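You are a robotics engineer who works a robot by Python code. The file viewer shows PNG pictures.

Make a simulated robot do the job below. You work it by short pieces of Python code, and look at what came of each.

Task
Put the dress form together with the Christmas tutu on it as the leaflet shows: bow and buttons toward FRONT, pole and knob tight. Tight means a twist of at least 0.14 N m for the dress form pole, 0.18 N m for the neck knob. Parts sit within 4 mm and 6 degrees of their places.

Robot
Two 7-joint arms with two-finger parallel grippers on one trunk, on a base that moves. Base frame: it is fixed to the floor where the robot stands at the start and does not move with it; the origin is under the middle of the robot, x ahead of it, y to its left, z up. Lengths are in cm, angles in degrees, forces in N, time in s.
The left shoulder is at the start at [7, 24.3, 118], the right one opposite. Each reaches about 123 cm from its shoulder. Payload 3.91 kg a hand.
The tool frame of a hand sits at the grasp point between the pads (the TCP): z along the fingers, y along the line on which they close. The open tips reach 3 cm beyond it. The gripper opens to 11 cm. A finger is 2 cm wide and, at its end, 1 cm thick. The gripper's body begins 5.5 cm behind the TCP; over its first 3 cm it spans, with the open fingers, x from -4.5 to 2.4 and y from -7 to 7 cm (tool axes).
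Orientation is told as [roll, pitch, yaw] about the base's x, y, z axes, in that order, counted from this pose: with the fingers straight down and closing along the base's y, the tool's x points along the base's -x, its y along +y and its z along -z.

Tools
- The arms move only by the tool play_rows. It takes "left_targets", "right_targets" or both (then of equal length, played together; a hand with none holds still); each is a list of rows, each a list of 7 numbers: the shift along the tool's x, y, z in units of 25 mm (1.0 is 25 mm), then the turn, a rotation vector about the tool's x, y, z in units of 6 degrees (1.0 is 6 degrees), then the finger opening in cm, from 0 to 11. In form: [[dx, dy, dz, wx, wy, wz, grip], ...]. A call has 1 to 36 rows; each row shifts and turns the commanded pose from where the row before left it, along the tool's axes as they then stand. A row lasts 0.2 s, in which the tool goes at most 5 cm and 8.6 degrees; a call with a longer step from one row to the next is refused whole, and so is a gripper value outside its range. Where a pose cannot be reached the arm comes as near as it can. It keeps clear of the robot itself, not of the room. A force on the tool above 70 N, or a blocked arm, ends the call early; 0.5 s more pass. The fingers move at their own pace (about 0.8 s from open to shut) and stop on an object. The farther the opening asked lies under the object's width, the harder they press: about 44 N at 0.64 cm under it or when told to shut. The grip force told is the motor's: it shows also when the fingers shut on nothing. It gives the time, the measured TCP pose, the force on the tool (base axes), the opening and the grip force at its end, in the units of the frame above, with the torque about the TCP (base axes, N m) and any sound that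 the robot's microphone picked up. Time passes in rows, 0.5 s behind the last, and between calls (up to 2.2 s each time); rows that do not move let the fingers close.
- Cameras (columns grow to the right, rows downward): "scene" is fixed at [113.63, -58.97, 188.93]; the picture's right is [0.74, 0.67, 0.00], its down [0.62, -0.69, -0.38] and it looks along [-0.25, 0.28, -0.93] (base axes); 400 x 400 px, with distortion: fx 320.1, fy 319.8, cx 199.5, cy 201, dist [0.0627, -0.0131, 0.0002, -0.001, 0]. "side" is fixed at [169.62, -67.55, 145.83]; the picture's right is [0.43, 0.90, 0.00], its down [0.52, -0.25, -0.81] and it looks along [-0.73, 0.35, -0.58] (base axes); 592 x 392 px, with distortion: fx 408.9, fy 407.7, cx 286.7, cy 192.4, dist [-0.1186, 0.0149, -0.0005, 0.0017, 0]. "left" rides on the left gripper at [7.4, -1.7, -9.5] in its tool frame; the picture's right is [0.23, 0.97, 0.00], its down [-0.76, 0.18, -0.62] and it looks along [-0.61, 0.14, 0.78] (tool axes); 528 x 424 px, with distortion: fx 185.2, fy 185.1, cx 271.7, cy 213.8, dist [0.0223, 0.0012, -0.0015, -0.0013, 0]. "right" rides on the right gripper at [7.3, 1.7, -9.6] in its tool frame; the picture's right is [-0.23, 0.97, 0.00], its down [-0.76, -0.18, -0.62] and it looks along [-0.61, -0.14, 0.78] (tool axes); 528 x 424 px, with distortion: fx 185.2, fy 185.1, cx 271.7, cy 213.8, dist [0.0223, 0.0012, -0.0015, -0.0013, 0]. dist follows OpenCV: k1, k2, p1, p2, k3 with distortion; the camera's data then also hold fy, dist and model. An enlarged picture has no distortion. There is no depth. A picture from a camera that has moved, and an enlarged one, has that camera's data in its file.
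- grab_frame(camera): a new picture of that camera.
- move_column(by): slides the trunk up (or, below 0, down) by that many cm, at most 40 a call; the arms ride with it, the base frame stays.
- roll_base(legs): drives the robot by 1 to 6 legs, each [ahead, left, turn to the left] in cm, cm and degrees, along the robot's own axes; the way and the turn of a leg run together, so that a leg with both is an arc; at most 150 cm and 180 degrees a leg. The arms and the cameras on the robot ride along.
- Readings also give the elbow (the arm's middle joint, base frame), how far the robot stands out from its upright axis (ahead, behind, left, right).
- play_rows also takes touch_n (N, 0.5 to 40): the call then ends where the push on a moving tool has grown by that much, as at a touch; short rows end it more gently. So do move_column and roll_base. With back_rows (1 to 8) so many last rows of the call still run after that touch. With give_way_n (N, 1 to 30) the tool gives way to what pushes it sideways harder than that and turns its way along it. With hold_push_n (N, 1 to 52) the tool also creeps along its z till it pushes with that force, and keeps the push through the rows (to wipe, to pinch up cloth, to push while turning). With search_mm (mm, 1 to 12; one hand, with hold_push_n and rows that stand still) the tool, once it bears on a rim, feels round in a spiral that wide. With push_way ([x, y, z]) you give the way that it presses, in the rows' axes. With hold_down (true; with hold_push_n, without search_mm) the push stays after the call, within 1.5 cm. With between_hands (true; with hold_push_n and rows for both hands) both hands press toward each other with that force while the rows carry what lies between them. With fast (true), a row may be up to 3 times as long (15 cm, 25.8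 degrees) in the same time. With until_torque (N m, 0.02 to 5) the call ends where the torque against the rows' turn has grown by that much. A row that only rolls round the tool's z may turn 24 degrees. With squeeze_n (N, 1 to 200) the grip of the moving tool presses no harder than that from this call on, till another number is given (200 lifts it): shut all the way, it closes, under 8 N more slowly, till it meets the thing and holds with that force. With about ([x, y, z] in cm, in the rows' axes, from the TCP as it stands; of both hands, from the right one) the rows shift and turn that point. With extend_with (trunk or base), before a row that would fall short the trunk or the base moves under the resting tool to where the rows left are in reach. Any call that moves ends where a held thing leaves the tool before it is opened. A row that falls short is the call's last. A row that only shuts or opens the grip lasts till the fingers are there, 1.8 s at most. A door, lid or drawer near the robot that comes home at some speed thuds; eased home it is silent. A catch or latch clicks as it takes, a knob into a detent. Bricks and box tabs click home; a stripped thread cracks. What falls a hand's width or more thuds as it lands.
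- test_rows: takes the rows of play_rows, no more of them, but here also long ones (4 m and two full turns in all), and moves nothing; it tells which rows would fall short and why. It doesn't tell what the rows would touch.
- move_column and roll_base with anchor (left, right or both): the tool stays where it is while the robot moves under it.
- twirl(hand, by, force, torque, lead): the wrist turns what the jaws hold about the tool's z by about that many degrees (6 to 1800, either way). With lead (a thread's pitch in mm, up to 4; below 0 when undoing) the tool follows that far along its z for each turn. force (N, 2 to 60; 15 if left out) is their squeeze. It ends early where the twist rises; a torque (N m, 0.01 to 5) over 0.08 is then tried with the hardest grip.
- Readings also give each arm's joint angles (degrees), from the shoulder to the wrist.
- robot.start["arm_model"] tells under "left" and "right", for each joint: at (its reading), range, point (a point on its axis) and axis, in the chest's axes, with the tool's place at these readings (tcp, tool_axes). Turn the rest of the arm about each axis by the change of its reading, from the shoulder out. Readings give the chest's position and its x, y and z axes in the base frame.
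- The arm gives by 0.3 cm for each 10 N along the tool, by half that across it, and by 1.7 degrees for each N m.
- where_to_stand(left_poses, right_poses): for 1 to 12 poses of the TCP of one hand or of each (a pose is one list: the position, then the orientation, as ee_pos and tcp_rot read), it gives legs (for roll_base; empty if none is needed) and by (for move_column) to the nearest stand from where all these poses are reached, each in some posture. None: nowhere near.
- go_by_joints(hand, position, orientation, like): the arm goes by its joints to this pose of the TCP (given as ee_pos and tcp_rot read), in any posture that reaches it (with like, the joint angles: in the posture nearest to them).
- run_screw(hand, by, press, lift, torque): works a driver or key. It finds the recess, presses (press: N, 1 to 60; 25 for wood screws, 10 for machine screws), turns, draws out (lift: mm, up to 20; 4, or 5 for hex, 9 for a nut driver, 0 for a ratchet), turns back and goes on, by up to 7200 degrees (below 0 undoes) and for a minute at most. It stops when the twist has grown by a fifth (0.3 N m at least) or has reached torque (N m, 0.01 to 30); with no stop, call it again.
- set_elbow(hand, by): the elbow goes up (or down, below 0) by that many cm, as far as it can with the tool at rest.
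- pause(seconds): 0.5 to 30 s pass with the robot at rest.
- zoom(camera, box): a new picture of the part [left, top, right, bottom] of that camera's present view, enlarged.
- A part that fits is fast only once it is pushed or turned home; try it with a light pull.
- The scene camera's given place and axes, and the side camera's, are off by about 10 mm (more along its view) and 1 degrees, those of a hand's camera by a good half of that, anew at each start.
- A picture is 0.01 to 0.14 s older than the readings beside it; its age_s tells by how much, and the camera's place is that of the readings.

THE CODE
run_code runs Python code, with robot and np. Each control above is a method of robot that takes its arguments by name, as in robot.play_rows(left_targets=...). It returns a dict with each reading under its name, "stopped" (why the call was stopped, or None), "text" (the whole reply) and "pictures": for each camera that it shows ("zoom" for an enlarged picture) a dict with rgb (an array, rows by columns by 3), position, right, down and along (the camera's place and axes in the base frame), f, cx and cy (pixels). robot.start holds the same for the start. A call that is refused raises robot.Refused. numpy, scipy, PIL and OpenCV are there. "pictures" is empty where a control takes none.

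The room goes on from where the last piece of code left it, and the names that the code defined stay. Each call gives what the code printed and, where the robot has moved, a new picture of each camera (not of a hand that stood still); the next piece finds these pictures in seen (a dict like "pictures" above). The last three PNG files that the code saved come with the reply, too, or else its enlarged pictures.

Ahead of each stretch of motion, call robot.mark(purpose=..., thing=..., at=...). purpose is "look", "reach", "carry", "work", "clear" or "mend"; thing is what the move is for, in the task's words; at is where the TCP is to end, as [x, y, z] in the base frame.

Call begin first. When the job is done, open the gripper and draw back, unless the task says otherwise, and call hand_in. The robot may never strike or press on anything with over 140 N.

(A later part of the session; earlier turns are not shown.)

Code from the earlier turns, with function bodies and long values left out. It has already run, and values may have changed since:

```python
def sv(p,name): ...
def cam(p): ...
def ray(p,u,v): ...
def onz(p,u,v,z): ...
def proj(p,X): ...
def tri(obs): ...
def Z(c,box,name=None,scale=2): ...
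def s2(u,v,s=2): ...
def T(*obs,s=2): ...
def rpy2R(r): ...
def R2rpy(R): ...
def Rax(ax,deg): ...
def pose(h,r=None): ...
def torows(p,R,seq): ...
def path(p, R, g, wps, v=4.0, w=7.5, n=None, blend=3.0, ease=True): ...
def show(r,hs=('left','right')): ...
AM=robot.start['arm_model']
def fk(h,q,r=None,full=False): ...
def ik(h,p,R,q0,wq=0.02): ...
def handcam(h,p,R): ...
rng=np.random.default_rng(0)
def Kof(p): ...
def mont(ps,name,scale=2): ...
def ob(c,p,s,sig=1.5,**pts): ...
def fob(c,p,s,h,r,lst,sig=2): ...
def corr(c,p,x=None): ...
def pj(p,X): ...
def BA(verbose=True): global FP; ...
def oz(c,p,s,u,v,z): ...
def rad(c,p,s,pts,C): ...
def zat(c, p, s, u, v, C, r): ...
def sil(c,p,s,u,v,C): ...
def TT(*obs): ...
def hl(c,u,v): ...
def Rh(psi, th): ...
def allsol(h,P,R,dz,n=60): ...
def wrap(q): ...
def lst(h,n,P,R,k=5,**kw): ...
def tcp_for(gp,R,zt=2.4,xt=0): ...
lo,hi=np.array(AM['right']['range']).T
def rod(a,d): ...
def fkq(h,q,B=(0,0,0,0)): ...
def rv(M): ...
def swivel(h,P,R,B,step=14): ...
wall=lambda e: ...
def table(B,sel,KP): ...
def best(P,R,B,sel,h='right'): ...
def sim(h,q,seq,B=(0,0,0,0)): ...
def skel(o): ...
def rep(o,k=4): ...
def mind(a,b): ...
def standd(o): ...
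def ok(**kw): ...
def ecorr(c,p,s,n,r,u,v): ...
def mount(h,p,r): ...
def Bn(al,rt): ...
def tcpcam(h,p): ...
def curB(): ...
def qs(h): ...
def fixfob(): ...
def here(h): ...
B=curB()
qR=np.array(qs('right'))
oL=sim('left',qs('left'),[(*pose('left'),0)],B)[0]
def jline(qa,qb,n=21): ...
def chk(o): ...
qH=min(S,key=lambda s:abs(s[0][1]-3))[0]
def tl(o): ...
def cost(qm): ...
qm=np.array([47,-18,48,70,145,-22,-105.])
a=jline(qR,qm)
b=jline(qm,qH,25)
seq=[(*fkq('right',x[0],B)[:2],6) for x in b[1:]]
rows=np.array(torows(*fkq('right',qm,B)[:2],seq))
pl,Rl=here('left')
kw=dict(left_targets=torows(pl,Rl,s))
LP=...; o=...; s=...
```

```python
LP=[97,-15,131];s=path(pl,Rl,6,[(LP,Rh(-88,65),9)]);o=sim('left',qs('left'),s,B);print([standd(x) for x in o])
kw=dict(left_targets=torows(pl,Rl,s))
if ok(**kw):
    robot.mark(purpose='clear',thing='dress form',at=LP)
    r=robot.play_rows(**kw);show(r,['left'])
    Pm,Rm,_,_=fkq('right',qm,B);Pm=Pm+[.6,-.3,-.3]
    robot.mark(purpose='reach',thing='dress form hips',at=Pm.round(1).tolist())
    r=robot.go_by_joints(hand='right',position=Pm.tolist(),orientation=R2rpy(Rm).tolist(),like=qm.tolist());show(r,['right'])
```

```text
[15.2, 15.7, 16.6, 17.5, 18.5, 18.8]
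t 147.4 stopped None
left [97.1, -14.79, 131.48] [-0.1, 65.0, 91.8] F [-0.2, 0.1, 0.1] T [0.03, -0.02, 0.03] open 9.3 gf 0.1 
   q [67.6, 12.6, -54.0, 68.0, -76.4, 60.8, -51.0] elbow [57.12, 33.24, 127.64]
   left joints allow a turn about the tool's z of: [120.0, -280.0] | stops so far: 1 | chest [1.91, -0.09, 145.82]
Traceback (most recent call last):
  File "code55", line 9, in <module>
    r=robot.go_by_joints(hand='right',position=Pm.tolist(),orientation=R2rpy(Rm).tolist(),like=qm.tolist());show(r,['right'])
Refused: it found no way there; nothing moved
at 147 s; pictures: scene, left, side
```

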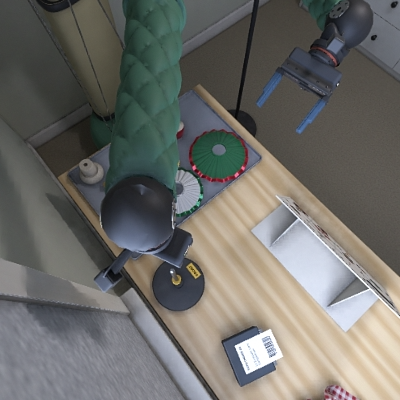

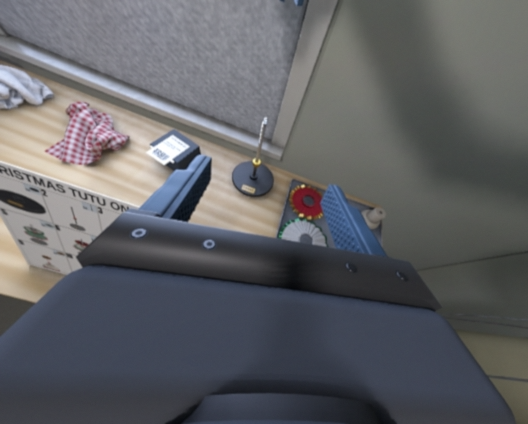

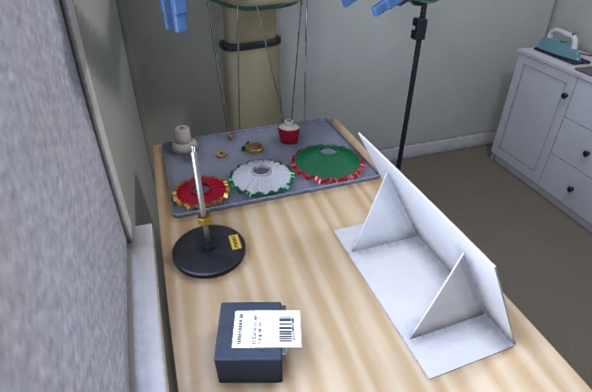

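```python
zl2=Z('left',[0,160,140,272],'a.png',2)
qR=np.array(qs('right'));oL=sim('left',qs('left'),[(*pose('left'),0)],B)[0]
C=[]
for i in range(2500):
    c=rng.uniform([25,-20,10,55,20,-60,-140],[70,0,60,95,150,-20,0]);ca=chk(jline(qR,c,9))
    if ca['dev']>17 or ca['wall']<10.5 or ca['pole']<12 or ca['left']<16: continue
    cb=chk(jline(c,qH,9))
    if cb['dev']>18 or cb['wall']<11 or cb['pole']<11 or cb['zmin']<92: continue
    C.append((c,ca,cb))
print(len(C))
for c,ca,cb in C[:25]:print(c.round().astype(int).tolist(),[float(x) for x in ca.values()],[float(x) for x in cb.values()],fkq('right',c,B)[0].round())
```

```text
27
[59, -15, 55, 59, 146, -38, -111] [11.9, 12.5, 20.1, 119.9, 23.0] [12.4, 16.0, 14.7, 95.0, 23.0] [108. -50. 133.]
[48, -18, 41, 59, 80, -22, -62] [13.0, 10.8, 19.5, 111.1, 21.0] [10.6, 16.8, 17.0, 93.1, 23.0] [114. -28. 115.]
[46, -12, 37, 58, 145, -32, -130] [14.9, 11.7, 18.1, 109.5, 24.0] [12.0, 16.8, 17.5, 93.5, 27.0] [110. -38. 120.]
[50, -20, 53, 65, 131, -23, -43] [12.0, 13.8, 15.9, 111.7, 23.0] [7.9, 16.8, 12.1, 94.9, 26.0] [108. -42. 119.]
[40, -16, 34, 65, 123, -42, -42] [15.3, 10.6, 18.5, 106.8, 19.0] [12.3, 16.8, 25.4, 92.4, 19.0] [106. -27. 119.]
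[67, -18, 57, 69, 146, -37, -83] [13.6, 11.3, 24.1, 126.4, 21.0] [14.5, 16.5, 20.6, 96.9, 21.0] [102. -52. 150.]
[56, -18, 45, 62, 141, -57, -28] [15.8, 12.5, 23.4, 118.2, 17.0] [16.3, 16.8, 20.5, 94.3, 17.0] [104. -36. 140.]
[64, -20, 51, 70, 122, -28, -21] [12.5, 11.2, 24.0, 125.0, 18.0] [13.9, 16.8, 19.3, 96.9, 18.0] [107. -43. 151.]
[70, -18, 47, 71, 136, -21, -43] [12.8, 11.6, 25.3, 129.6, 21.0] [15.8, 16.8, 22.8, 96.9, 21.0] [106. -45. 162.]
[43, -19, 40, 60, 139, -38, -125] [15.2, 14.0, 17.8, 103.7, 22.0] [10.7, 16.8, 22.7, 92.3, 25.0] [107. -30. 115.]
[54, -18, 45, 61, 146, -38, -38] [14.3, 14.0, 22.6, 116.7, 18.0] [13.0, 16.8, 19.5, 94.4, 18.0] [109. -37. 132.]
[48, -19, 47, 62, 150, -34, -88] [13.7, 14.5, 18.1, 109.6, 22.0] [10.2, 16.8, 16.6, 93.9, 26.0] [107. -39. 120.]
[50, -19, 52, 68, 116, -26, -12] [13.4, 11.1, 15.7, 113.1, 24.0] [8.5, 16.8, 12.7, 95.1, 27.0] [107. -43. 122.]
[51, -16, 54, 56, 135, -57, -108] [16.2, 12.8, 16.5, 106.9, 23.0] [12.9, 16.8, 15.0, 92.5, 28.0] [105. -40. 122.]
[66, -12, 33, 60, 132, -26, -11] [15.6, 10.9, 25.3, 126.8, 16.0] [18.0, 16.8, 22.6, 96.1, 16.0] [114. -35. 160.]
[47, -19, 47, 60, 150, -46, -44] [15.2, 14.2, 17.9, 107.3, 23.0] [11.8, 16.8, 17.8, 93.4, 26.0] [104. -38. 120.]
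[52, -19, 52, 60, 127, -28, -64] [12.7, 13.8, 18.6, 112.0, 22.0] [9.3, 16.8, 13.1, 94.4, 25.0] [111. -39. 121.]
[50, -20, 38, 57, 69, -33, -31] [13.3, 11.1, 22.4, 114.1, 16.0] [14.3, 16.8, 22.1, 92.0, 18.0] [116. -16. 118.]
[58, -17, 48, 64, 120, -44, -3] [14.2, 11.0, 23.2, 119.3, 18.0] [14.3, 16.8, 19.0, 95.1, 18.0] [109. -37. 140.]
[47, -19, 36, 63, 110, -22, -127] [12.9, 12.2, 20.8, 112.4, 17.0] [10.8, 16.8, 22.3, 94.3, 17.0] [113. -26. 123.]
[39, -18, 28, 69, 135, -27, -94] [14.2, 11.6, 19.5, 106.9, 17.0] [11.3, 16.8, 27.3, 93.9, 17.0] [106. -26. 121.]
[42, -16, 32, 65, 149, -35, -103] [14.9, 12.1, 20.6, 108.7, 20.0] [12.8, 16.8, 23.8, 93.8, 20.0] [106. -32. 124.]
[33, -20, 17, 70, 141, -20, -16] [14.1, 12.7, 18.5, 104.2, 17.0] [10.0, 16.8, 36.1, 93.5, 17.0] [105. -13. 116.]
[43, -19, 40, 66, 136, -33, -56] [14.7, 12.8, 17.5, 108.5, 23.0] [10.6, 16.8, 21.4, 93.9, 23.0] [106. -33. 119.]
[33, -18, 29, 69, 129, -38, -59] [15.9, 10.9, 15.2, 102.3, 21.0] [11.1, 16.8, 29.2, 92.1, 21.0] [102. -24. 114.]
at 147 s; pictures: a.png
```

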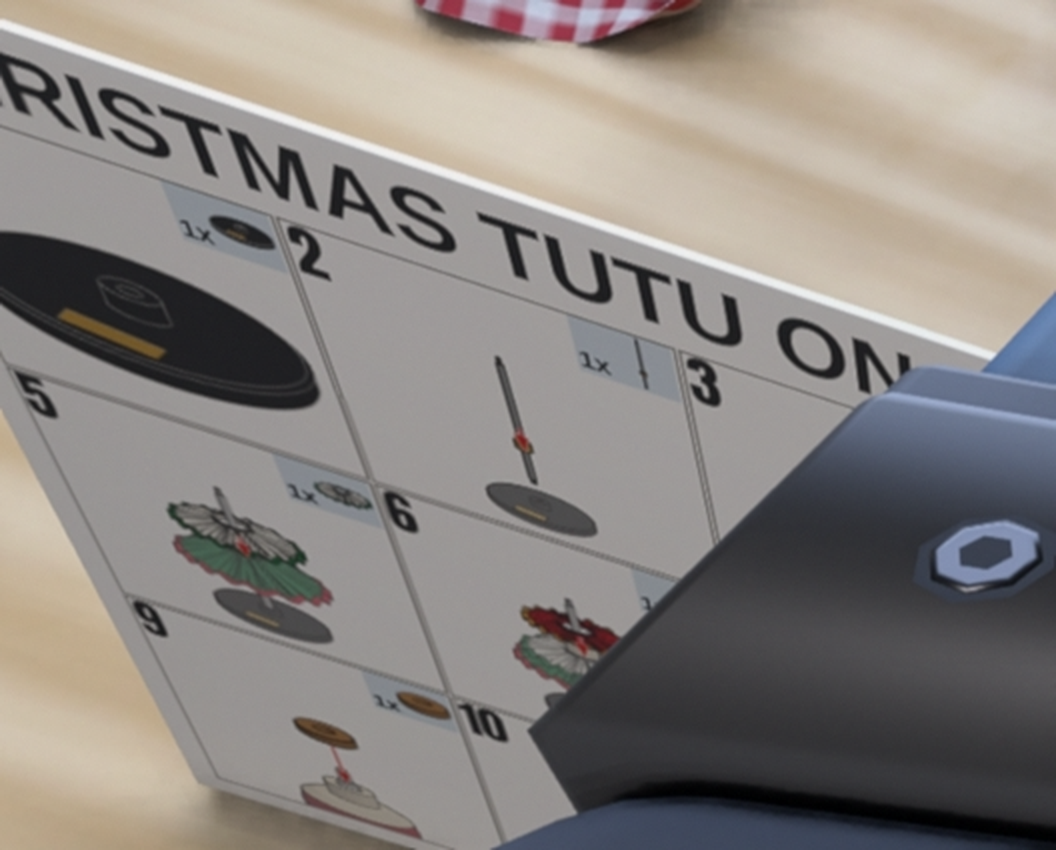

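```python
done=False
for c in([50,-17,48,61,135,-32,-70],[48,-19,47,62,148,-34,-88],[54,-17,45,61,144,-38,-38],[43,-18,40,64,136,-33,-56]):
    c=np.array(c,float);print(c,chk(jline(qR,c)),chk(jline(c,qH)))
    Pm,Rm,_,_=fkq('right',c,B);Pm=Pm+[.6,-.3,-.3]
    robot.mark(purpose='reach',thing='dress form hips',at=Pm.round(1).tolist())
    try:
        r=robot.go_by_joints(hand='right',position=Pm.tolist(),orientation=R2rpy(Rm).tolist(),like=c.tolist());show(r,['right']);done=True;break
    except robot.Refused as e: print('refused',e)
```

```text
[ 50. -17.  48.  61. 135. -32. -70.] {'dev': np.float64(13.6), 'wall': np.float64(12.9), 'pole': np.float64(18.1), 'zmin': np.float64(111.8), 'left': 23} {'dev': np.float64(10.5), 'wall': np.float64(16.8), 'pole': np.float64(14.9), 'zmin': np.float64(94.0), 'left': 26}
refused it found no way there; nothing moved
[ 48. -19.  47.  62. 148. -34. -88.] {'dev': np.float64(13.8), 'wall': np.float64(14.4), 'pole': np.float64(18.3), 'zmin': np.float64(109.8), 'left': 22} {'dev': np.float64(10.5), 'wall': np.float64(16.8), 'pole': np.float64(16.6), 'zmin': np.float64(93.8), 'left': 26}
refused it found no way there; nothing moved
[ 54. -17.  45.  61. 144. -38. -38.] {'dev': np.float64(14.3), 'wall': np.float64(13.3), 'pole': np.float64(22.4), 'zmin': np.float64(116.6), 'left': 19} {'dev': np.float64(13.3), 'wall': np.float64(16.8), 'pole': np.float64(18.9), 'zmin': np.float64(94.4), 'left': 19}
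refused it found no way there; nothing moved
[ 43. -18.  40.  64. 136. -33. -56.] {'dev': np.float64(14.8), 'wall': np.float64(12.6), 'pole': np.float64(17.0), 'zmin': np.float64(107.5), 'left': 23} {'dev': np.float64(10.7), 'wall': np.float64(16.8), 'pole': np.float64(20.1), 'zmin': np.float64(93.3), 'left': 25}
refused it found no way there; nothing moved
at 147 s; pictures: scene, side
```

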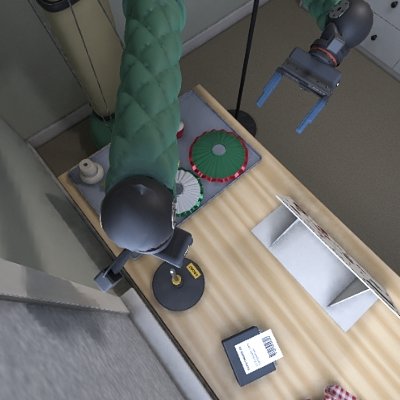

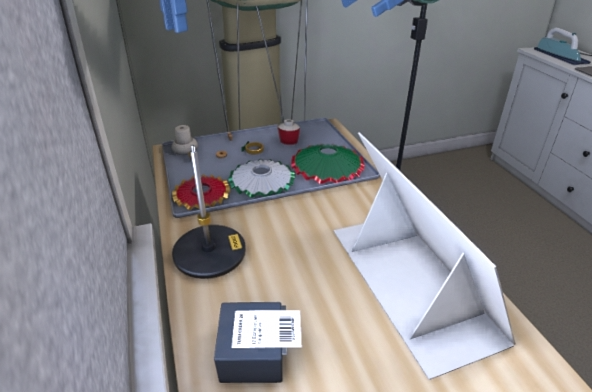

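```python
def jseq(qa,qb,n,g=5):
    o=jline(qa,qb,n+1);d=pose('right')[0]-o[0][3][7]
    return [(fkq('right',x[0],B)[0]+d,fkq('right',x[0],B)[1],g) for x in o[1:]]
c=np.array([50,-17,48,61,135,-32,-70.])
sq=jseq(qR,c,18);rows=torows(*pose('right'),sq)
print(robot.test_rows(right_targets=rows)['text']);o=sim('right',qR,sq,B);rep(o,2)
for k in(-1,1):
    print(k,robot.test_rows(right_targets=rows+[[0,0,0,0,0,k*20/6,5]]*18)['text'])
Pm,Rm=sq[-1][:2];print(R2rpy(Rm),robot.where_to_stand(right_poses=[[*Pm,*R2rpy(Rm)]])['text'])
```

```text
every row is in reach
   0 [92, -8, 87, 54, 90, 86, 20] [62.0, -21.0, 147.0] err 0.0
   2 [88, -9, 85, 55, 94, 72, 10] [62.0, -19.0, 144.0] err 0.0
   4 [84, -10, 82, 55, 97, 57, -1] [62.0, -18.0, 140.0] err 0.0
   6 [80, -11, 79, 56, 101, 42, -12] [61.0, -17.0, 136.0] err 0.0
   8 [75, -13, 75, 57, 106, 27, -23] [60.0, -16.0, 133.0] err 0.0
   10 [70, -14, 70, 57, 114, 14, -35] [59.0, -15.0, 128.0] err 0.0
   12 [64, -14, 62, 58, 118, 1, -41] [56.0, -14.0, 123.0] err 0.0
   14 [61, -17, 63, 58, 114, -15, -48] [55.0, -12.0, 121.0] err 0.0
   16 [59, -19, 64, 59, 115, -31, -58] [53.0, -9.0, 120.0] err 0.0
   17 [57, -21, 64, 59, 116, -39, -63] [52.0, -8.0, 119.0] err 0.0
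-1 right hand would fall short: row 33, 34, 35, 36 (row 33: joint 2, 7 at its end (1 is at the shoulder); short by 0.0 cm and 8.0 degrees; another posture of the arm reaches the last pose; with extend_with the robot looks for a place from which the rows are in reach)
1 right hand would fall short: row 32, 33, 34, 35, 36 (row 32: joint 5, 7 at its end (1 is at the shoulder); short by 0.1 cm and 20.0 degrees; another posture of the arm reaches the last pose; with extend_with the robot looks for a place from which the rows are in reach)
[ 124.48103392   15.40191516 -107.53495537] legs: [[15.0, 0.0, 0.0]]
by: 0.0
at 147 s; pictures: scene, side
```

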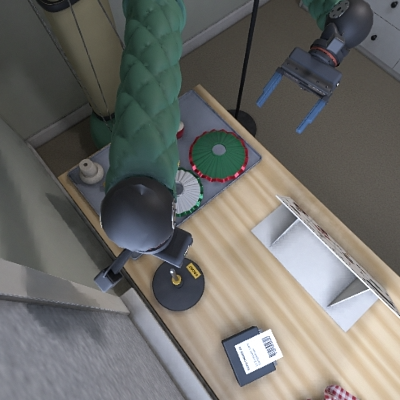

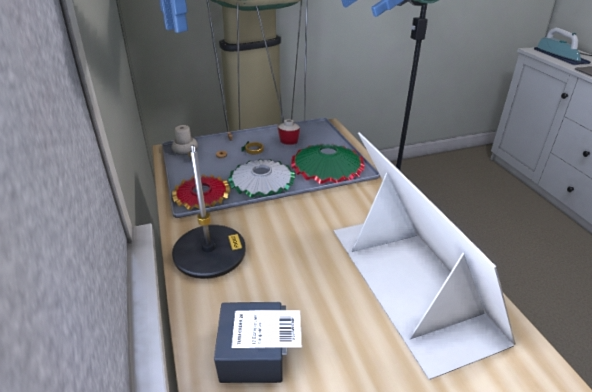

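```python
sel=lambda q:q[5]>0 and q[4]>0 and q[2]<110 and q[2]>-70
def opts(n,g,al,zt=2.4):
    for a,t in al:
        R=Rh(a,t);S=[s for s in swivel('right',tcp_for(g,R,zt),R,B,step=5) if sel(s[0]) and wall(s[1])>11]
        if not S:print(n,a,t,'none');continue
        m=[np.minimum(s[0]-lo,hi-s[0]).min() for s in S];i=int(np.argmax(m))
        print(n,a,t,'m',round(m[i]),S[i][0].round().astype(int).tolist(),S[i][1].round().tolist(),'q2',round(min(s[0][1] for s in S)),round(max(s[0][1] for s in S)))
opts('hips',[48.6,-47.7,87],[(-60,38),(-75,40),(-90,40)])
opts('hipsup',[99.3,-54.6,117],[(-60,38),(-75,40)])
opts('green',[77.5,-10.4,85],[(-30,52),(-55,52)]);opts('white',[76.3,-31.8,83.2],[(-55,52),(-70,52)]);opts('red',[75.4,-49.6,81.6],[(-60,52),(-75,52)])
opts('place',[99.3,-54.6,95],[(-55,52),(-70,52)])
opts('belt',[59.2,-27.2,81],[(-135,22),(-115,22),(-100,22)]);opts('beltp',[99.3,-54.6,98.3],[(82,22),(102,22),(117,22)])
opts('bust',[58.8,-14.5,87.3],[(0,0),(-30,20),(-45,25)]);opts('bustp',[99.3,-54.6,114],[(-80,20),(-95,25)])
opts('washer',[57.8,-38,80.8],[(-60,0),(-60,15)]);opts('knob',[56.7,-46.9,82.5],[(-60,0)]);opts('knobp',[99.3,-54.6,110],[(-60,0)])
for psi,th in[(-65,40),(-80,40)]:
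    R=Rh(psi,th);P=tcp_for([48.6,-47.7,87],R)+[0,0,7]
    for s in [s for s in swivel('right',P,R,B,step=8) if sel(s[0]) and wall(s[1])>11][::2]: print(psi,s[0].round().astype(int).tolist(),s[1].round().tolist(),[float(x) for x in chk(jline(qR,s[0])).values()])
```

```text
hips -60 38 m 10 [-13, -13, 24, 124, 154, 73, 31] [-1.0, -13.0, 94.0] q2 -21 16
hips -75 40 m 18 [-14, -4, 15, 122, 146, 85, 56] [-2.0, -22.0, 93.0] q2 -23 23
hips -90 40 m 19 [-10, -4, 14, 119, 141, 94, 68] [1.0, -22.0, 92.0] q2 -22 21
hipsup -60 38 m 23 [49, 0, 23, 74, 140, 87, 30] [51.0, -25.0, 113.0] q2 -20 15
hipsup -75 40 m 3 [70, -20, 68, 69, 91, 63, 35] [58.0, -9.0, 129.0] q2 -22 -20
green -30 52 m 23 [8, 1, -26, 95, 141, 72, 60] [18.0, -24.0, 93.0] q2 -22 23
green -55 52 none
white -55 52 m 26 [7, 5, -12, 93, 138, 78, 69] [18.0, -28.0, 93.0] q2 -21 30
white -70 52 none
red -60 52 m 25 [7, 2, 10, 90, 139, 65, 58] [18.0, -26.0, 92.0] q2 -23 26
red -75 52 m 27 [11, 4, 5, 86, 134, 78, 73] [21.0, -29.0, 93.0] q2 -21 29
place -55 52 m 3 [75, -20, 108, 66, 74, 12, 23] [58.0, -9.0, 131.0] q2 -21 -20
place -70 52 m 6 [55, -17, 65, 59, 86, 43, 53] [52.0, -12.0, 117.0] q2 -19 -17
belt -135 22 none
belt -115 22 none
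belt -100 22 none
beltp 82 22 m 30 [79, 7, 108, 34, 101, 84, -127] [60.0, -34.0, 134.0] q2 6 7
beltp 102 22 m 13 [74, 14, 93, 15, 111, 90, -135] [58.0, -41.0, 131.0] q2 14 15
beltp 117 22 none
bust 0 0 none
bust -30 20 none
bust -45 25 m 14 [-7, -9, -12, 116, 149, 95, 48] [5.0, -15.0, 92.0] q2 -20 9
bustp -80 20 m 20 [60, -3, 38, 61, 130, 95, 44] [56.0, -23.0, 121.0] q2 -13 12
bustp -95 25 m 19 [61, -3, 36, 57, 123, 96, 61] [57.0, -24.0, 122.0] q2 -12 14
washer -60 0 m 4 [8, -19, 34, 108, 160, 102, 22] [18.0, -8.0, 95.0] q2 -21 -17
washer -60 15 none
knob -60 0 m 6 [14, -17, 45, 107, 157, 104, 11] [23.0, -11.0, 96.0] q2 -22 -14
knobp -60 0 m 19 [70, -4, 63, 51, 122, 95, 19] [60.0, -24.0, 129.0] q2 -6 8
-65 [-18, 20, 4, 130, 162, 96, 66] [-5.0, -43.0, 97.0] [29.9, -13.1, 19.5, 95.8, 33.0]
-65 [-17, 10, 9, 130, 158, 93, 56] [-5.0, -34.0, 94.0] [26.4, -9.5, 18.4, 95.8, 33.0]
-65 [-15, 0, 14, 130, 154, 88, 47] [-3.0, -25.0, 93.0] [23.1, -5.6, 17.4, 95.8, 32.0]
-65 [-12, -9, 20, 130, 150, 83, 37] [-0.0, -17.0, 93.0] [20.1, -1.5, 15.7, 95.8, 32.0]
-65 [-8, -18, 26, 130, 148, 78, 28] [3.0, -9.0, 94.0] [17.8, 2.7, 14.3, 95.7, 31.0]
-80 [-14, 21, 1, 127, 159, 107, 78] [-1.0, -43.0, 96.0] [28.3, -11.6, 20.1, 95.8, 34.0]
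-80 [-13, 12, 6, 127, 153, 104, 69] [-1.0, -36.0, 94.0] [25.2, -8.4, 19.1, 95.8, 33.0]
-80 [-12, 2, 11, 127, 147, 98, 60] [0.0, -27.0, 92.0] [22.2, -4.9, 18.2, 95.8, 33.0]
-80 [-10, -7, 17, 127, 142, 93, 52] [2.0, -19.0, 92.0] [19.4, -1.2, 16.6, 95.8, 32.0]
-80 [-6, -16, 23, 127, 138, 86, 44] [5.0, -11.0, 93.0] [17.0, 2.5, 15.2, 95.8, 31.0]
at 147 s; pictures: none, as the robot has not moved
```

```python
import inspect
def swivel(h,P,R,B,step=8):
    P=np.array(P,float);lo,hi=np.array(AM[h]['range']).T
    def conv(q,n):
        for it in range(n):
            p,Q,pts,J=fkq(h,q,B);e=np.r_[(P-p)/100,rv(R@Q.T)]
            d=np.degrees(J.T@np.linalg.solve(J@J.T+1e-4*np.eye(6),e));q=q+d*min(1,20/(np.abs(d).max()+1e-9))
        return q,np.linalg.norm(e),pts,J
    for seed in([20,0,20,90,140,80,30.],[80,20,60,80,60,80,0.],[60,20,-60,80,-100,80,0.]):
        q,e,pts,J=conv(np.array(seed),35)
        if e<.003:break
    else:return []
    out=[];n0=None
    for k in range(int(900/step)):
        n=np.linalg.svd(J)[2][-1]
        if n0 is not None and n@n0<0:n=-n
        n0=n;q,e,pts,J=conv(q+n*step,2)
        for fs in(0,1):
          for fw in(0,1):
            w=q.copy()
            if fs:w[0]+=180;w[1]=180-w[1];w[2]+=180
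            if fw:w[4]+=180;w[5]*=-1;w[6]+=180
            w=wrap(w)
            if (w[:6]>lo[:6]).all() and (w[:6]<hi[:6]).all() and w[1]<100 and w[3]>0: out.append((w,pts[3]))
    return sorted(out,key=lambda o:o[0][2])
opts('hipsup',[99.3,-54.6,117],[(-75,40)])
opts('green',[77.5,-10.4,85],[(-55,52)])
opts('place',[99.3,-54.6,95],[(-40,52),(-55,52),(-70,52)])
opts('belt',[59.2,-27.2,81],[(-135,22),(-125,22),(-115,22),(-100,22),(-135,18)]);opts('beltp',[99.3,-54.6,98.3],[(92,22),(117,22)])
opts('bust',[58.8,-14.5,87.3],[(0,0),(-30,20),(-40,28)])
opts('washer',[57.8,-38,80.8],[(-60,15),(-60,25)])
```

```text
hipsup -75 40 m 23 [51, 0, 20, 69, 132, 90, 46] [52.0, -26.0, 114.0] q2 -22 19
green -55 52 m 22 [15, 0, -31, 86, 136, 93, 81] [25.0, -22.0, 94.0] q2 -22 15
place -40 52 m 18 [36, -5, 32, 71, 146, 48, 15] [42.0, -21.0, 104.0] q2 -21 18
place -55 52 m 25 [35, 3, 15, 66, 139, 61, 46] [41.0, -28.0, 103.0] q2 -21 24
place -70 52 m 29 [39, 6, 8, 59, 133, 72, 65] [44.0, -30.0, 106.0] q2 -19 24
belt -135 22 m 5 [6, -18, 14, 100, 140, 110, 112] [17.0, -8.0, 95.0] q2 -23 -11
belt -125 22 m 6 [4, -16, 10, 102, 142, 109, 106] [15.0, -10.0, 94.0] q2 -23 -6
belt -115 22 m 8 [3, -14, 8, 103, 144, 107, 99] [14.0, -12.0, 93.0] q2 -23 1
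belt -100 22 m 11 [0, -11, 4, 105, 146, 104, 87] [12.0, -14.0, 93.0] q2 -22 4
belt -135 18 m 5 [5, -17, 14, 102, 145, 110, 113] [16.0, -9.0, 94.0] q2 -22 -8
beltp 92 22 m 25 [74, 9, 92, 27, 115, 90, -131] [59.0, -36.0, 131.0] q2 9 13
beltp 117 22 none
bust 0 0 m 3 [0, -20, 3, 113, 159, 110, -11] [11.0, -6.0, 95.0] q2 -22 -16
bust -30 20 m 9 [-8, -14, -6, 118, 155, 93, 27] [4.0, -11.0, 93.0] q2 -23 -1
bust -40 28 m 15 [-8, -8, -13, 117, 149, 90, 44] [4.0, -16.0, 93.0] q2 -23 12
washer -60 15 m 7 [0, -16, 24, 111, 157, 90, 30] [11.0, -10.0, 93.0] q2 -23 -8
washer -60 25 m 10 [-5, -13, 17, 112, 154, 83, 39] [7.0, -13.0, 93.0] q2 -21 4
at 147 s; pictures: none, as the robot has not moved
```

```python
def summ(o,k=3):
    rep(o,k);K=np.vstack([skel(x)[:30] for x in o]);print('   wall',round(min(wall(x) for x in K),1),'zmin over table',K[K[:,0]>38,2].min().round(1),'left',min(mind(x,oL) for x in o),'maxerr',round(max(x[2] for x in o),2))
RH=Rh(-75,40);PH=tcp_for([48.6,-47.7,86.9],RH);PHh=PH+[0,0,6.5]
pr,Rr=here('right')
s=path(pr,Rr,2,[([91,-50,108],Rh(-75,22),4),([72,-47,96],RH,6),(PHh,RH,7.5)],v=4.2,blend=6)
summ(sim('right',qR,s,B));print(robot.test_rows(right_targets=torows(pr,Rr,s))['text'])
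S=[x for x in swivel('right',pr,Rr,B,4) if sel(x[0])];q1=S[0][0];print(q1.round(),S[0][1])
summ(sim('right',q1,s,B))
```

```text
0 [93, -8, 89, 55, 89, 93, 25] [62.0, -20.0, 148.0] err 0.0
   3 [86, -16, 88, 69, 91, 80, 22] [61.0, -12.0, 141.0] err 0.0
   6 [67, -22, 72, 78, 105, 75, 24] [56.0, -7.0, 127.0] err 0.0
   9 [43, -23, 49, 91, 120, 77, 28] [44.0, -6.0, 110.0] err 0.0
   12 [24, -22, 36, 103, 126, 75, 34] [31.0, -6.0, 100.0] err 0.0
   15 [9, -22, 31, 116, 132, 77, 34] [19.0, -6.0, 96.0] err 0.0
   18 [-3, -23, 29, 127, 138, 78, 34] [8.0, -5.0, 95.0] err 0.0
   19 [-4, -23, 29, 128, 139, 78, 34] [7.0, -5.0, 95.0] err 0.0
   wall 16.2 zmin over table 102.8 left 25 maxerr 0.0
right hand would fall short: row 9, 10, 11, 12, 13, 14, 15, 16, 17, 18, 19, 20 (row 9: the arm would meet the robot's body; short by 3.9 cm and 3.0 degrees; another posture of the arm reaches the last pose; with extend_with the robot looks for a place from which the rows are in reach)
[ 75.   1.  43.  53. 134. 115.  34.] [ 61.02549823 -28.00287316 134.12904582]
   0 [74, 1, 43, 55, 134, 114, 34] [61.0, -27.0, 133.0] err 0.0
   3 [62, -5, 40, 69, 133, 107, 32] [57.0, -22.0, 122.0] err 0.0
   6 [49, -9, 38, 78, 132, 96, 35] [50.0, -18.0, 112.0] err 0.0
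   9 [35, -14, 35, 91, 130, 87, 35] [41.0, -13.0, 104.0] err 0.0
   12 [21, -19, 32, 103, 129, 79, 37] [29.0, -9.0, 98.0] err 0.0
   15 [9, -22, 30, 116, 133, 77, 35] [19.0, -6.0, 96.0] err 0.0
   18 [-3, -23, 29, 127, 138, 78, 34] [8.0, -5.0, 95.0] err 0.0
   19 [-4, -23, 29, 128, 139, 78, 34] [7.0, -5.0, 95.0] err 0.0
   wall 16.2 zmin over table 102.1 left 29 maxerr 0.0
at 147 s; pictures: scene, side
```

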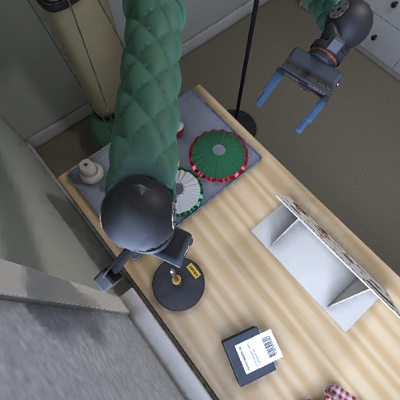

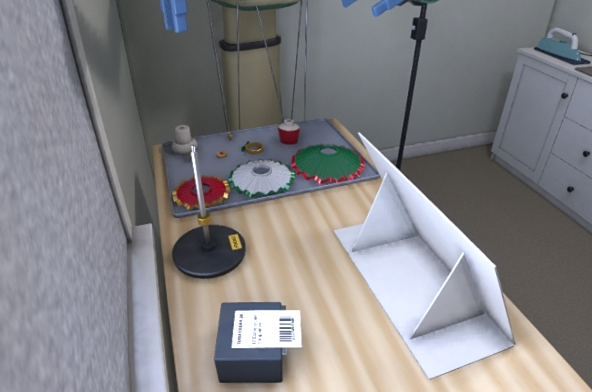

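```python
def body(o): return min(x[0][1]-(-2-.17*max(x[0][0],0)) for x in o)
def pen(o,dv=16):
    c=chk(o);return max(0,c['dev']-dv)+max(0,12-c['wall'])+max(0,13-c['pole'])+max(0,17-c['left'])+max(0,93-c['zmin'])+max(0,-body(o))+max(0,min(o[0][3][7][2],o[-1][3][7][2])-3-min(x[3][7][2] for x in o))+max(0,13-min(np.linalg.norm(skel(x)-[105.7,-20.7,104],axis=1).min() for x in o))
def cost(qm):
    a=jline(qR,qm,9);b=jline(qm,qH,9)
    return 10*(pen(a,18)+pen(b,18)+np.maximum(0,lo+5-qm).sum()+np.maximum(0,qm-hi+5).sum()+max(0,18-abs(qm[5])))+tl(a)+tl(b)+.1*(np.abs(qm-qR).sum()+np.abs(qH-qm).sum())
res=[]
for st in([40,-5,15,70,130,50,-40.],[45,-8,25,55,140,-25,-60.],[35,-5,5,70,90,25,-60.]):
    bq=np.array(st);bc=cost(bq)
    for it in range(1100):
        c=bq+rng.normal(0,9*(1-it/1150),7)*(rng.random(7)<.5);cc=cost(c)
        if cc<bc:bq,bc=c,cc
    a=jline(qR,bq);b=jline(bq,qH);print(bq.round(),round(bc),[float(x) for x in chk(a).values()],[float(x) for x in chk(b).values()],round(body(a),1),a[-1][3][[3,5,7]].round().tolist());res.append((bc,bq))
```

```text
[ 64. -10.  32.  60.  83.  94.   5.] 160 [4.4, 12.2, 24.9, 124.8, 17.0] [9.1, 12.0, 18.3, 96.9, 17.0] 2.5 [[58.0, -16.0, 125.0], [102.0, -33.0, 142.0], [97.0, -49.0, 133.0]]
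[ 62. -11.  58.  57. 151. -18. -53.] 187 [4.8, 12.1, 18.2, 121.8, 25.0] [9.9, 12.0, 13.0, 95.7, 26.0] 1.5 [[56.0, -17.0, 122.0], [98.0, -44.0, 123.0], [111.0, -57.0, 130.0]]
[ 58. -11.  37.  54.  58.  93. -71.] 156 [6.4, 11.9, 17.0, 119.2, 17.0] [8.4, 12.0, 14.2, 96.9, 17.0] 0.5 [[55.0, -16.0, 119.0], [102.0, -32.0, 125.0], [94.0, -49.0, 124.0]]
at 147 s; pictures: none, as the robot has not moved
```

```python
qm=res[0][1].copy();a=jline(qR,qm);b=jline(qm,qH)
for o in(a,b):
    for x in o[::4]:print(x[0].round().astype(int).tolist(),'elbow',x[1].round(),'wrist',x[3][5].round(),'tcp',x[3][7].round(),mind(x,oL),round(wall(x[3][7])))
def gj(q,purpose,thing):
    Pm,Rm,_,_=fkq('right',q,B);Pm=Pm+[.6,-.3,-.3]
    robot.mark(purpose=purpose,thing=thing,at=Pm.round(1).tolist())
    try:
        r=robot.go_by_joints(hand='right',position=Pm.tolist(),orientation=R2rpy(Rm).tolist(),like=list(map(float,q)));show(r,['right']);return True
    except robot.Refused as e: print('refused',e);return False
gj(qm,'reach','dress form hips')
```

```text
[94, -8, 89, 55, 89, 94, 25] elbow [ 62. -20. 149.] wrist [ 99. -55. 153.] tcp [ 99. -54. 134.] 34 16
[88, -8, 77, 56, 87, 94, 21] elbow [ 62. -20. 144.] wrist [ 99. -53. 152.] tcp [ 97. -57. 133.] 32 13
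[82, -9, 66, 57, 86, 94, 17] elbow [ 62. -19. 139.] wrist [ 99. -50. 150.] tcp [ 96. -58. 133.] 29 12
[76, -9, 55, 58, 85, 94, 13] elbow [ 61. -18. 134.] wrist [100. -46. 149.] tcp [ 96. -57. 134.] 26 13
[70, -10, 43, 59, 84, 94, 9] elbow [ 60. -17. 130.] wrist [101. -40. 146.] tcp [ 97. -54. 134.] 22 16
[64, -10, 32, 60, 83, 94, 5] elbow [ 58. -16. 125.] wrist [102. -33. 142.] tcp [ 97. -49. 133.] 17 21
[64, -10, 32, 60, 83, 94, 5] elbow [ 58. -16. 125.] wrist [102. -33. 142.] tcp [ 97. -49. 133.] 17 21
[48, -8, 29, 74, 63, 58, -25] elbow [ 50. -19. 112.] wrist [ 93. -39. 128.] tcp [ 93. -58. 132.] 24 12
[31, -5, 26, 89, 44, 22, -55] elbow [ 39. -21. 101.] wrist [ 81. -42. 119.] tcp [ 90. -55. 129.] 35 15
[15, -2, 23, 104, 25, -13, -85] elbow [ 25. -23.  94.] wrist [ 67. -43. 113.] tcp [ 85. -48. 118.] 38 20
[-1, 0, 20, 118, 5, -49, -115] elbow [ 10. -26.  92.] wrist [ 54. -41. 111.] tcp [ 70. -46. 103.] 49 21
[-18, 3, 17, 133, -14, -85, -145] elbow [ -5. -28.  94.] wrist [ 40. -38. 112.] tcp [ 48. -47.  97.] 49 17
t 150.3 stopped None
right [98.05, -49.19, 132.96] [58.8, 26.3, 150.3] F [0.8, 1.0, -0.8] T [-0.02, 0.01, -0.01] open 2.04 gf 0.0 
   q [98.1, -21.6, 111.0, 59.8, 9.8, 66.3, 31.6] elbow [58.05, -7.46, 152.11]
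   stops so far: 1 | chest [1.82, 0.0, 145.98]
at 150 s; pictures: scene, right, left, side
```

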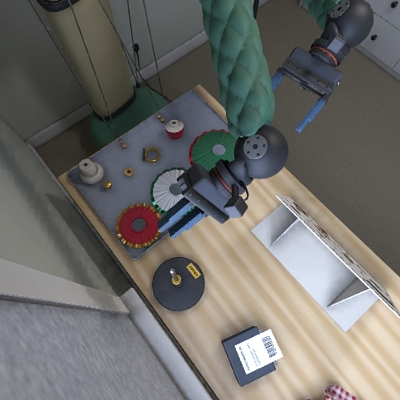

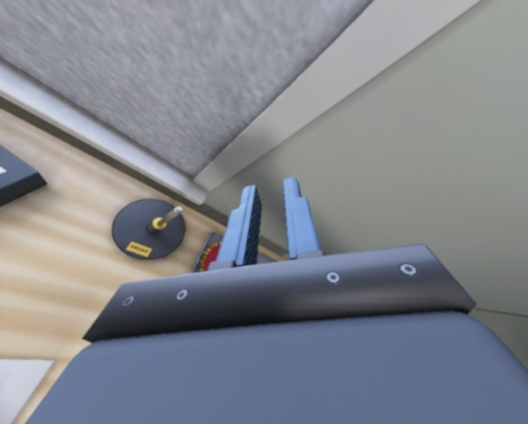

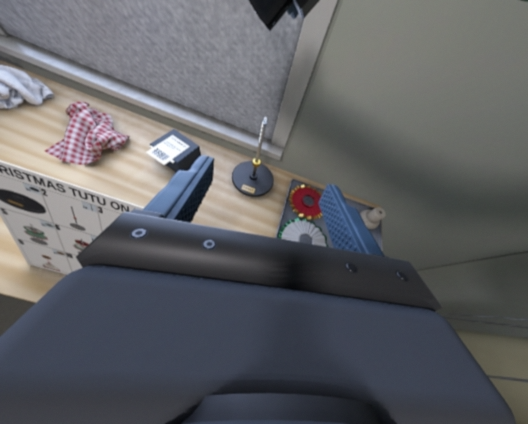

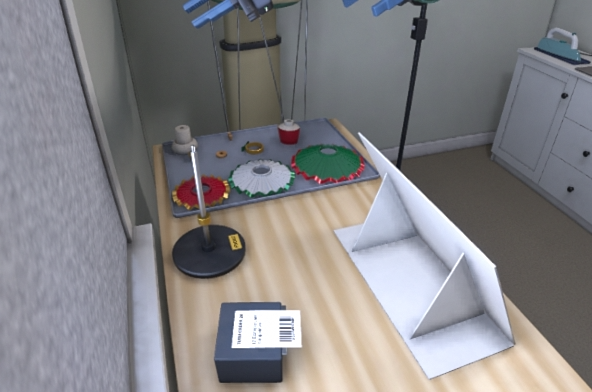

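```python
qR=np.array(qs('right'));print([float(x) for x in chk(jline(qR,qH)).values()])
def body(o): return min(x[0][1]-max(-23,(-2-.33*max(x[0][0],0))) for x in o)
def pen(o,dv=17,lf=21):
    c=chk(o);return max(0,c['dev']-dv)+max(0,16.7-c['wall'])+max(0,16-c['pole'])+max(0,lf-c['left'])+max(0,94-c['zmin'])+max(0,-body(o))+max(0,min(o[0][3][7][2],o[-1][3][7][2])-3-min(x[3][7][2] for x in o))+max(0,16-min(np.linalg.norm(skel(x)-[105.7,-20.7,104],axis=1).min() for x in o))
def cost(qm):
    a=jline(qR,qm,9);b=jline(qm,qH,9)
    return 10*(pen(a,lf=19)+pen(b)+np.maximum(0,lo+5-qm).sum()+np.maximum(0,qm-hi+5).sum()+max(0,25-abs(qm[5])))+tl(a)+tl(b)+.1*(np.abs(qm-qR).sum()+np.abs(qH-qm).sum())
res=[]
for st in([40,-8,25,65,10,-30,-60.],[55,-12,45,55,-20,-45,-60.],[35,-5,10,70,30,30,-60.]):
    bq=np.array(st);bc=cost(bq)
    for it in range(1100):
        c=bq+rng.normal(0,9*(1-it/1150),7)*(rng.random(7)<.5);cc=cost(c)
        if cc<bc:bq,bc=c,cc
    a=jline(qR,bq);b=jline(bq,qH);print(bq.round(),round(bc),[float(x) for x in chk(a).values()],[float(x) for x in chk(b).values()],round(body(a),1),a[-1][3][[3,5,7]].round().tolist());res.append((bc,bq))
print(mind(jline(qR,qR,1)[0],oL))
```

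```text
[32.7, -13.3, 18.0, 96.9, 18.0]
[ 52. -18.  53.  66.  75. -58. -92.] 214 [14.9, 16.1, 19.5, 115.2, 18.0] [13.7, 16.8, 16.0, 94.0, 21.0] 1.4 [[51.0, -10.0, 115.0], [93.0, -37.0, 116.0], [109.0, -31.0, 125.0]]
[ 65. -18.  36.  82. -51. -70. -26.] 276 [17.1, 11.4, 25.4, 125.7, 18.0] [12.2, 14.4, 15.6, 96.9, 24.0] 1.4 [[56.0, -10.0, 126.0], [91.0, -33.0, 153.0], [103.0, -43.0, 143.0]]
[ 48. -17.  37.  62.  32.  96. -84.] 200 [9.1, 14.0, 21.2, 112.3, 18.0] [9.6, 16.8, 16.8, 96.9, 21.0] 0.7 [[49.0, -10.0, 112.0], [96.0, -27.0, 115.0], [87.0, -42.0, 121.0]]
18
at 150 s; pictures: none, as the robot has not moved
```

```python
pr,Rr=here('right');zt=Rr[:,2];print(np.degrees(np.arctan2(zt[1],zt[0])),np.degrees(np.arccos(-zt[2])),np.degrees(rv(Rh(np.degrees(np.arctan2(zt[1],zt[0])),np.degrees(np.arccos(-zt[2]))).T@Rr)))
S=[x for x in swivel('right',pr,Rr,B,4) if x[0][5]>0 and x[0][4]>0 and 0<x[0][2]<120]
def wp(w,psi,th,g=5,roll=0):
    R=Rh(psi,th)@Rax([0,0,1],roll);return (np.array(w)+R[:,2]*19.5,R,g)
RH=Rh(0,42);PH=tcp_for([48.6,-47.7,86.9],RH);PHh=PH+[-1,0,6.5]
for ez in(135,126):
  q1=min(S,key=lambda x:abs(x[1][2]-ez))[0];print('start',q1.round())
  for th in(95,105):
    s=path(pr,Rr,2,[wp([90,-36,125],-35,th,4),wp([76,-39,114],5,85,6),wp([55,-43,109],3,55,7),(PHh,RH,7.5)],v=4.2,blend=5)
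    o=sim('right',q1,s,B);summ(o,3);print('   body',round(body(o),1),'tcp wall',min(round(wall(x[0])) for x in s))
```

```text
-104.67946039034264 62.32833129344056 [-1.07926887e-14  1.24446931e-14 -5.99806120e+01]
start [ 77. -20.  65.  58.  53.  79.  13.]
   0 [76, -21, 65, 59, 54, 77, 13] [59.0, -8.0, 135.0] err 0.0
   3 [67, -21, 51, 69, 76, 64, 12] [56.0, -7.0, 127.0] err 0.0
   6 [61, -23, 48, 76, 91, 45, 13] [54.0, -6.0, 122.0] err 0.0
   9 [55, -22, 47, 79, 112, 25, 9] [51.0, -6.0, 118.0] err 0.0
   12 [42, -13, 31, 81, 148, 19, 0] [46.0, -14.0, 108.0] err 0.0
   15 [28, 30, -19, 91, 160, 32, 52] [33.0, -50.0, 106.0] err 0.0
   18 [38, 54, -54, 98, 160, 31, 85] [31.0, -66.0, 120.0] err 0.0
   21 [67, 65, -100, 108, 163, 40, 105] [32.0, -72.0, 135.0] err 0.0
   24 [90, 66, -137, 115, 164, 44, 118] [33.0, -73.0, 143.0] err 1.2
   27 [84, 77, -137, 123, 164, 44, 111] [23.0, -76.0, 142.0] err 2.2
   30 [79, 87, -137, 130, 164, 43, 104] [13.0, -78.0, 142.0] err 1.9
   31 [79, 88, -137, 130, 164, 43, 104] [12.0, -78.0, 142.0] err 1.8
   wall -19.3 zmin over table 101.5 left 15 maxerr 2.19
   body -2.1 tcp wall 15
   0 [76, -21, 65, 59, 54, 77, 13] [59.0, -8.0, 135.0] err 0.0
   3 [66, -21, 50, 69, 74, 64, 13] [56.0, -7.0, 127.0] err 0.0
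   6 [60, -23, 46, 77, 87, 45, 15] [53.0, -6.0, 122.0] err 0.0
   9 [55, -22, 44, 80, 102, 26, 16] [51.0, -6.0, 118.0] err 0.0
   12 [48, -17, 38, 80, 122, 9, 15] [49.0, -11.0, 112.0] err 0.0
   15 [31, 3, 10, 87, 156, 21, 17] [39.0, -28.0, 101.0] err 0.0
   18 [28, 39, -29, 93, 163, 28, 61] [31.0, -57.0, 109.0] err 0.0
   21 [41, 59, -63, 102, 163, 35, 88] [29.0, -69.0, 124.0] err 0.0
   24 [80, 65, -120, 111, 164, 42, 112] [33.0, -72.0, 140.0] err 0.0
   27 [96, 66, -146, 118, 164, 45, 120] [32.0, -73.0, 145.0] err 0.6
   30 [92, 79, -146, 126, 164, 45, 110] [21.0, -77.0, 143.0] err 1.4
   33 [88, 87, -146, 130, 164, 43, 104] [13.0, -78.0, 143.0] err 1.5
   wall -19.2 zmin over table 101.0 left 15 maxerr 1.5
   body -2.1 tcp wall 15
start [ 66. -11.  35.  58.  80.  92.   7.]
   0 [65, -12, 35, 59, 80, 91, 7] [58.0, -15.0, 126.0] err 0.0
   3 [60, -15, 34, 69, 90, 74, 11] [55.0, -13.0, 122.0] err 0.0
   6 [54, -16, 33, 76, 102, 55, 14] [52.0, -11.0, 117.0] err 0.0
   9 [48, -15, 32, 79, 116, 34, 17] [50.0, -12.0, 113.0] err 0.0
   12 [40, -8, 24, 81, 142, 22, 13] [45.0, -18.0, 106.0] err 0.0
   15 [28, 30, -18, 91, 161, 32, 51] [33.0, -50.0, 105.0] err 0.0
   18 [38, 54, -53, 98, 161, 31, 84] [31.0, -66.0, 120.0] err 0.0
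   21 [65, 65, -98, 108, 164, 40, 104] [31.0, -72.0, 134.0] err 0.0
   24 [97, 62, -146, 115, 164, 45, 123] [35.0, -71.0, 146.0] err 0.0
   27 [93, 74, -146, 124, 164, 45, 114] [25.0, -76.0, 143.0] err 1.3
   30 [88, 86, -146, 130, 164, 44, 105] [14.0, -78.0, 143.0] err 1.5
   31 [88, 87, -146, 130, 164, 43, 104] [13.0, -78.0, 143.0] err 1.5
   wall -19.2 zmin over table 101.6 left 16 maxerr 1.55
   body 3.2 tcp wall 15
   0 [65, -12, 35, 59, 80, 91, 7] [58.0, -15.0, 126.0] err 0.0
   3 [60, -14, 33, 69, 89, 74, 11] [55.0, -13.0, 122.0] err 0.0
   6 [54, -15, 31, 77, 99, 56, 16] [52.0, -12.0, 117.0] err 0.0
   9 [48, -14, 29, 80, 109, 36, 22] [50.0, -13.0, 113.0] err 0.0
   12 [44, -11, 28, 80, 114, 16, 33] [47.0, -16.0, 109.0] err 0.0
   15 [30, 6, 7, 87, 152, 23, 25] [38.0, -30.0, 101.0] err 0.0
   18 [30, 42, -34, 93, 160, 29, 68] [32.0, -59.0, 111.0] err 0.0
   21 [49, 61, -74, 102, 160, 36, 96] [31.0, -70.0, 127.0] err 0.0
   24 [81, 65, -121, 111, 164, 42, 112] [33.0, -72.0, 140.0] err 0.0
   27 [96, 66, -147, 118, 164, 45, 120] [32.0, -73.0, 145.0] err 0.6
   30 [92, 79, -147, 126, 164, 45, 111] [21.0, -77.0, 143.0] err 1.4
   33 [89, 87, -147, 130, 164, 44, 105] [13.0, -78.0, 143.0] err 1.5
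   wall -19.2 zmin over table 101.0 left 16 maxerr 1.53
   body 3.8 tcp wall 15
at 150 s; pictures: none, as the robot has not moved
```

```python
def jrows(qa,qb,g0=2,g1=6,d0=None):
    T=np.linspace(0,1,41);PR=[fkq('right',qa+(qb-qa)*t,B)[:2] for t in T];d=(pose('right')[0]-PR[0][0]) if d0 is None else d0
    return path(PR[0][0]+d,PR[0][1],g0,[(p+d,R,g0+(g1-g0)*t) for (p,R),t in zip(PR[1:],T[1:])],v=4.2,w=7.8,blend=.01)
q1=min(S,key=lambda x:abs(x[1][2]-125))[0];print(q1.round())
for qe in([42,-8,22,72,55,-45,70.],[40,-6,18,72,70,-40,70.],[42,-10,25,72,35,-45,90.]):
    qe=np.array(qe);j=jline(q1,qe);print(qe,[float(x) for x in chk(j).values()],j[-1][3][[3,5,7]].round().tolist())
    s1=jrows(q1,qe)
    for ez in(121,125,130):
        o=sim('right',min(S,key=lambda x:abs(x[1][2]-ez))[0],s1,B);print('  ',ez,len(s1),o[-1][0].round(),round(body(o),1))
        if ez==125:
            s2_=path(*s1[-1],[wp([58,-42,108],5,55,7),(PHh,RH,7.5)],v=4.2,blend=6);o2=sim('right',o[-1][0],s2_,B);summ(o2,4)
```

```text
[64. -9. 31. 58. 84. 95.  6.]
[ 42.  -8.  22.  72.  55. -45.  70.] [11.9, 19.4, 25.3, 107.8, 16.0] [[46.0, -18.0, 108.0], [93.0, -33.0, 120.0], [110.0, -25.0, 122.0]]
   121 22 [ 53.  34. -51.  72. 143.   2.  51.] 26.6
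   125 22 [ 52.  34. -50.  72. 160.   2.  33.] 14.0
   0 [52, 35, -50, 74, 161, 3, 34] [46.0, -52.0, 119.0] err 0.0
   4 [47, 49, -61, 92, 164, 23, 55] [37.0, -63.0, 121.0] err 0.0
   8 [71, 61, -105, 105, 164, 38, 94] [36.0, -70.0, 135.0] err 0.0
   12 [94, 62, -144, 114, 164, 43, 121] [36.0, -71.0, 144.0] err 0.7
   16 [89, 79, -144, 126, 164, 44, 110] [21.0, -77.0, 142.0] err 1.8
   19 [85, 87, -144, 130, 164, 43, 104] [13.0, -78.0, 142.0] err 1.7
   wall -19.2 zmin over table 101.4 left 18 maxerr 1.78
   130 22 [ 46. -15.  35.  72.  48. -52.  63.] 2.1
[ 40.  -6.  18.  72.  70. -40.  70.] [11.4, 19.5, 25.1, 106.4, 16.0] [[45.0, -20.0, 106.0], [92.0, -32.0, 119.0], [109.0, -24.0, 123.0]]
   121 21 [ 40.  17. -17.  72.  99. -15.  75.] 26.6
   125 21 [ 44.  25. -32.  72. 136.  -6.  51.] 14.0
   0 [43, 27, -33, 74, 136, -4, 53] [44.0, -47.0, 112.0] err 0.0
   4 [41, 46, -53, 93, 155, 21, 64] [36.0, -61.0, 117.0] err 0.0
   8 [61, 62, -92, 105, 163, 37, 92] [33.0, -70.0, 131.0] err 0.0
   12 [92, 63, -141, 114, 164, 43, 120] [35.0, -71.0, 143.0] err 1.0
   16 [86, 79, -141, 126, 164, 44, 109] [20.0, -77.0, 142.0] err 1.9
   19 [83, 87, -141, 130, 164, 43, 104] [13.0, -78.0, 142.0] err 1.6
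   wall -19.3 zmin over table 101.4 left 17 maxerr 1.9
   130 21 [ 41.  -9.  23.  72.  67. -43.  68.] 6.2
[ 42. -10.  25.  72.  35. -45.  90.] [12.0, 19.4, 25.3, 107.9, 16.0] [[46.0, -16.0, 108.0], [92.0, -32.0, 119.0], [110.0, -27.0, 116.0]]
   121 22 [ 66.  39. -78.  72. 159.  15.  63.] 26.6
   125 22 [ 65.  39. -76.  72. 161.  15.  60.] 14.0
   0 [65, 40, -77, 73, 162, 16, 60] [48.0, -56.0, 128.0] err 0.0
   4 [76, 51, -104, 91, 163, 31, 88] [44.0, -64.0, 136.0] err 0.0
   8 [95, 53, -138, 104, 163, 41, 117] [43.0, -66.0, 146.0] err 0.0
   12 [96, 61, -147, 115, 164, 44, 123] [36.0, -71.0, 145.0] err 0.4
   16 [92, 78, -147, 126, 164, 44, 111] [21.0, -77.0, 143.0] err 1.5
   19 [89, 87, -147, 130, 164, 44, 105] [13.0, -78.0, 143.0] err 1.6
   wall -19.1 zmin over table 101.6 left 21 maxerr 1.58
   130 22 [ 52. -22.  51.  72.  26. -54.  71.] -3.1
at 150 s; pictures: none, as the robot has not moved
```

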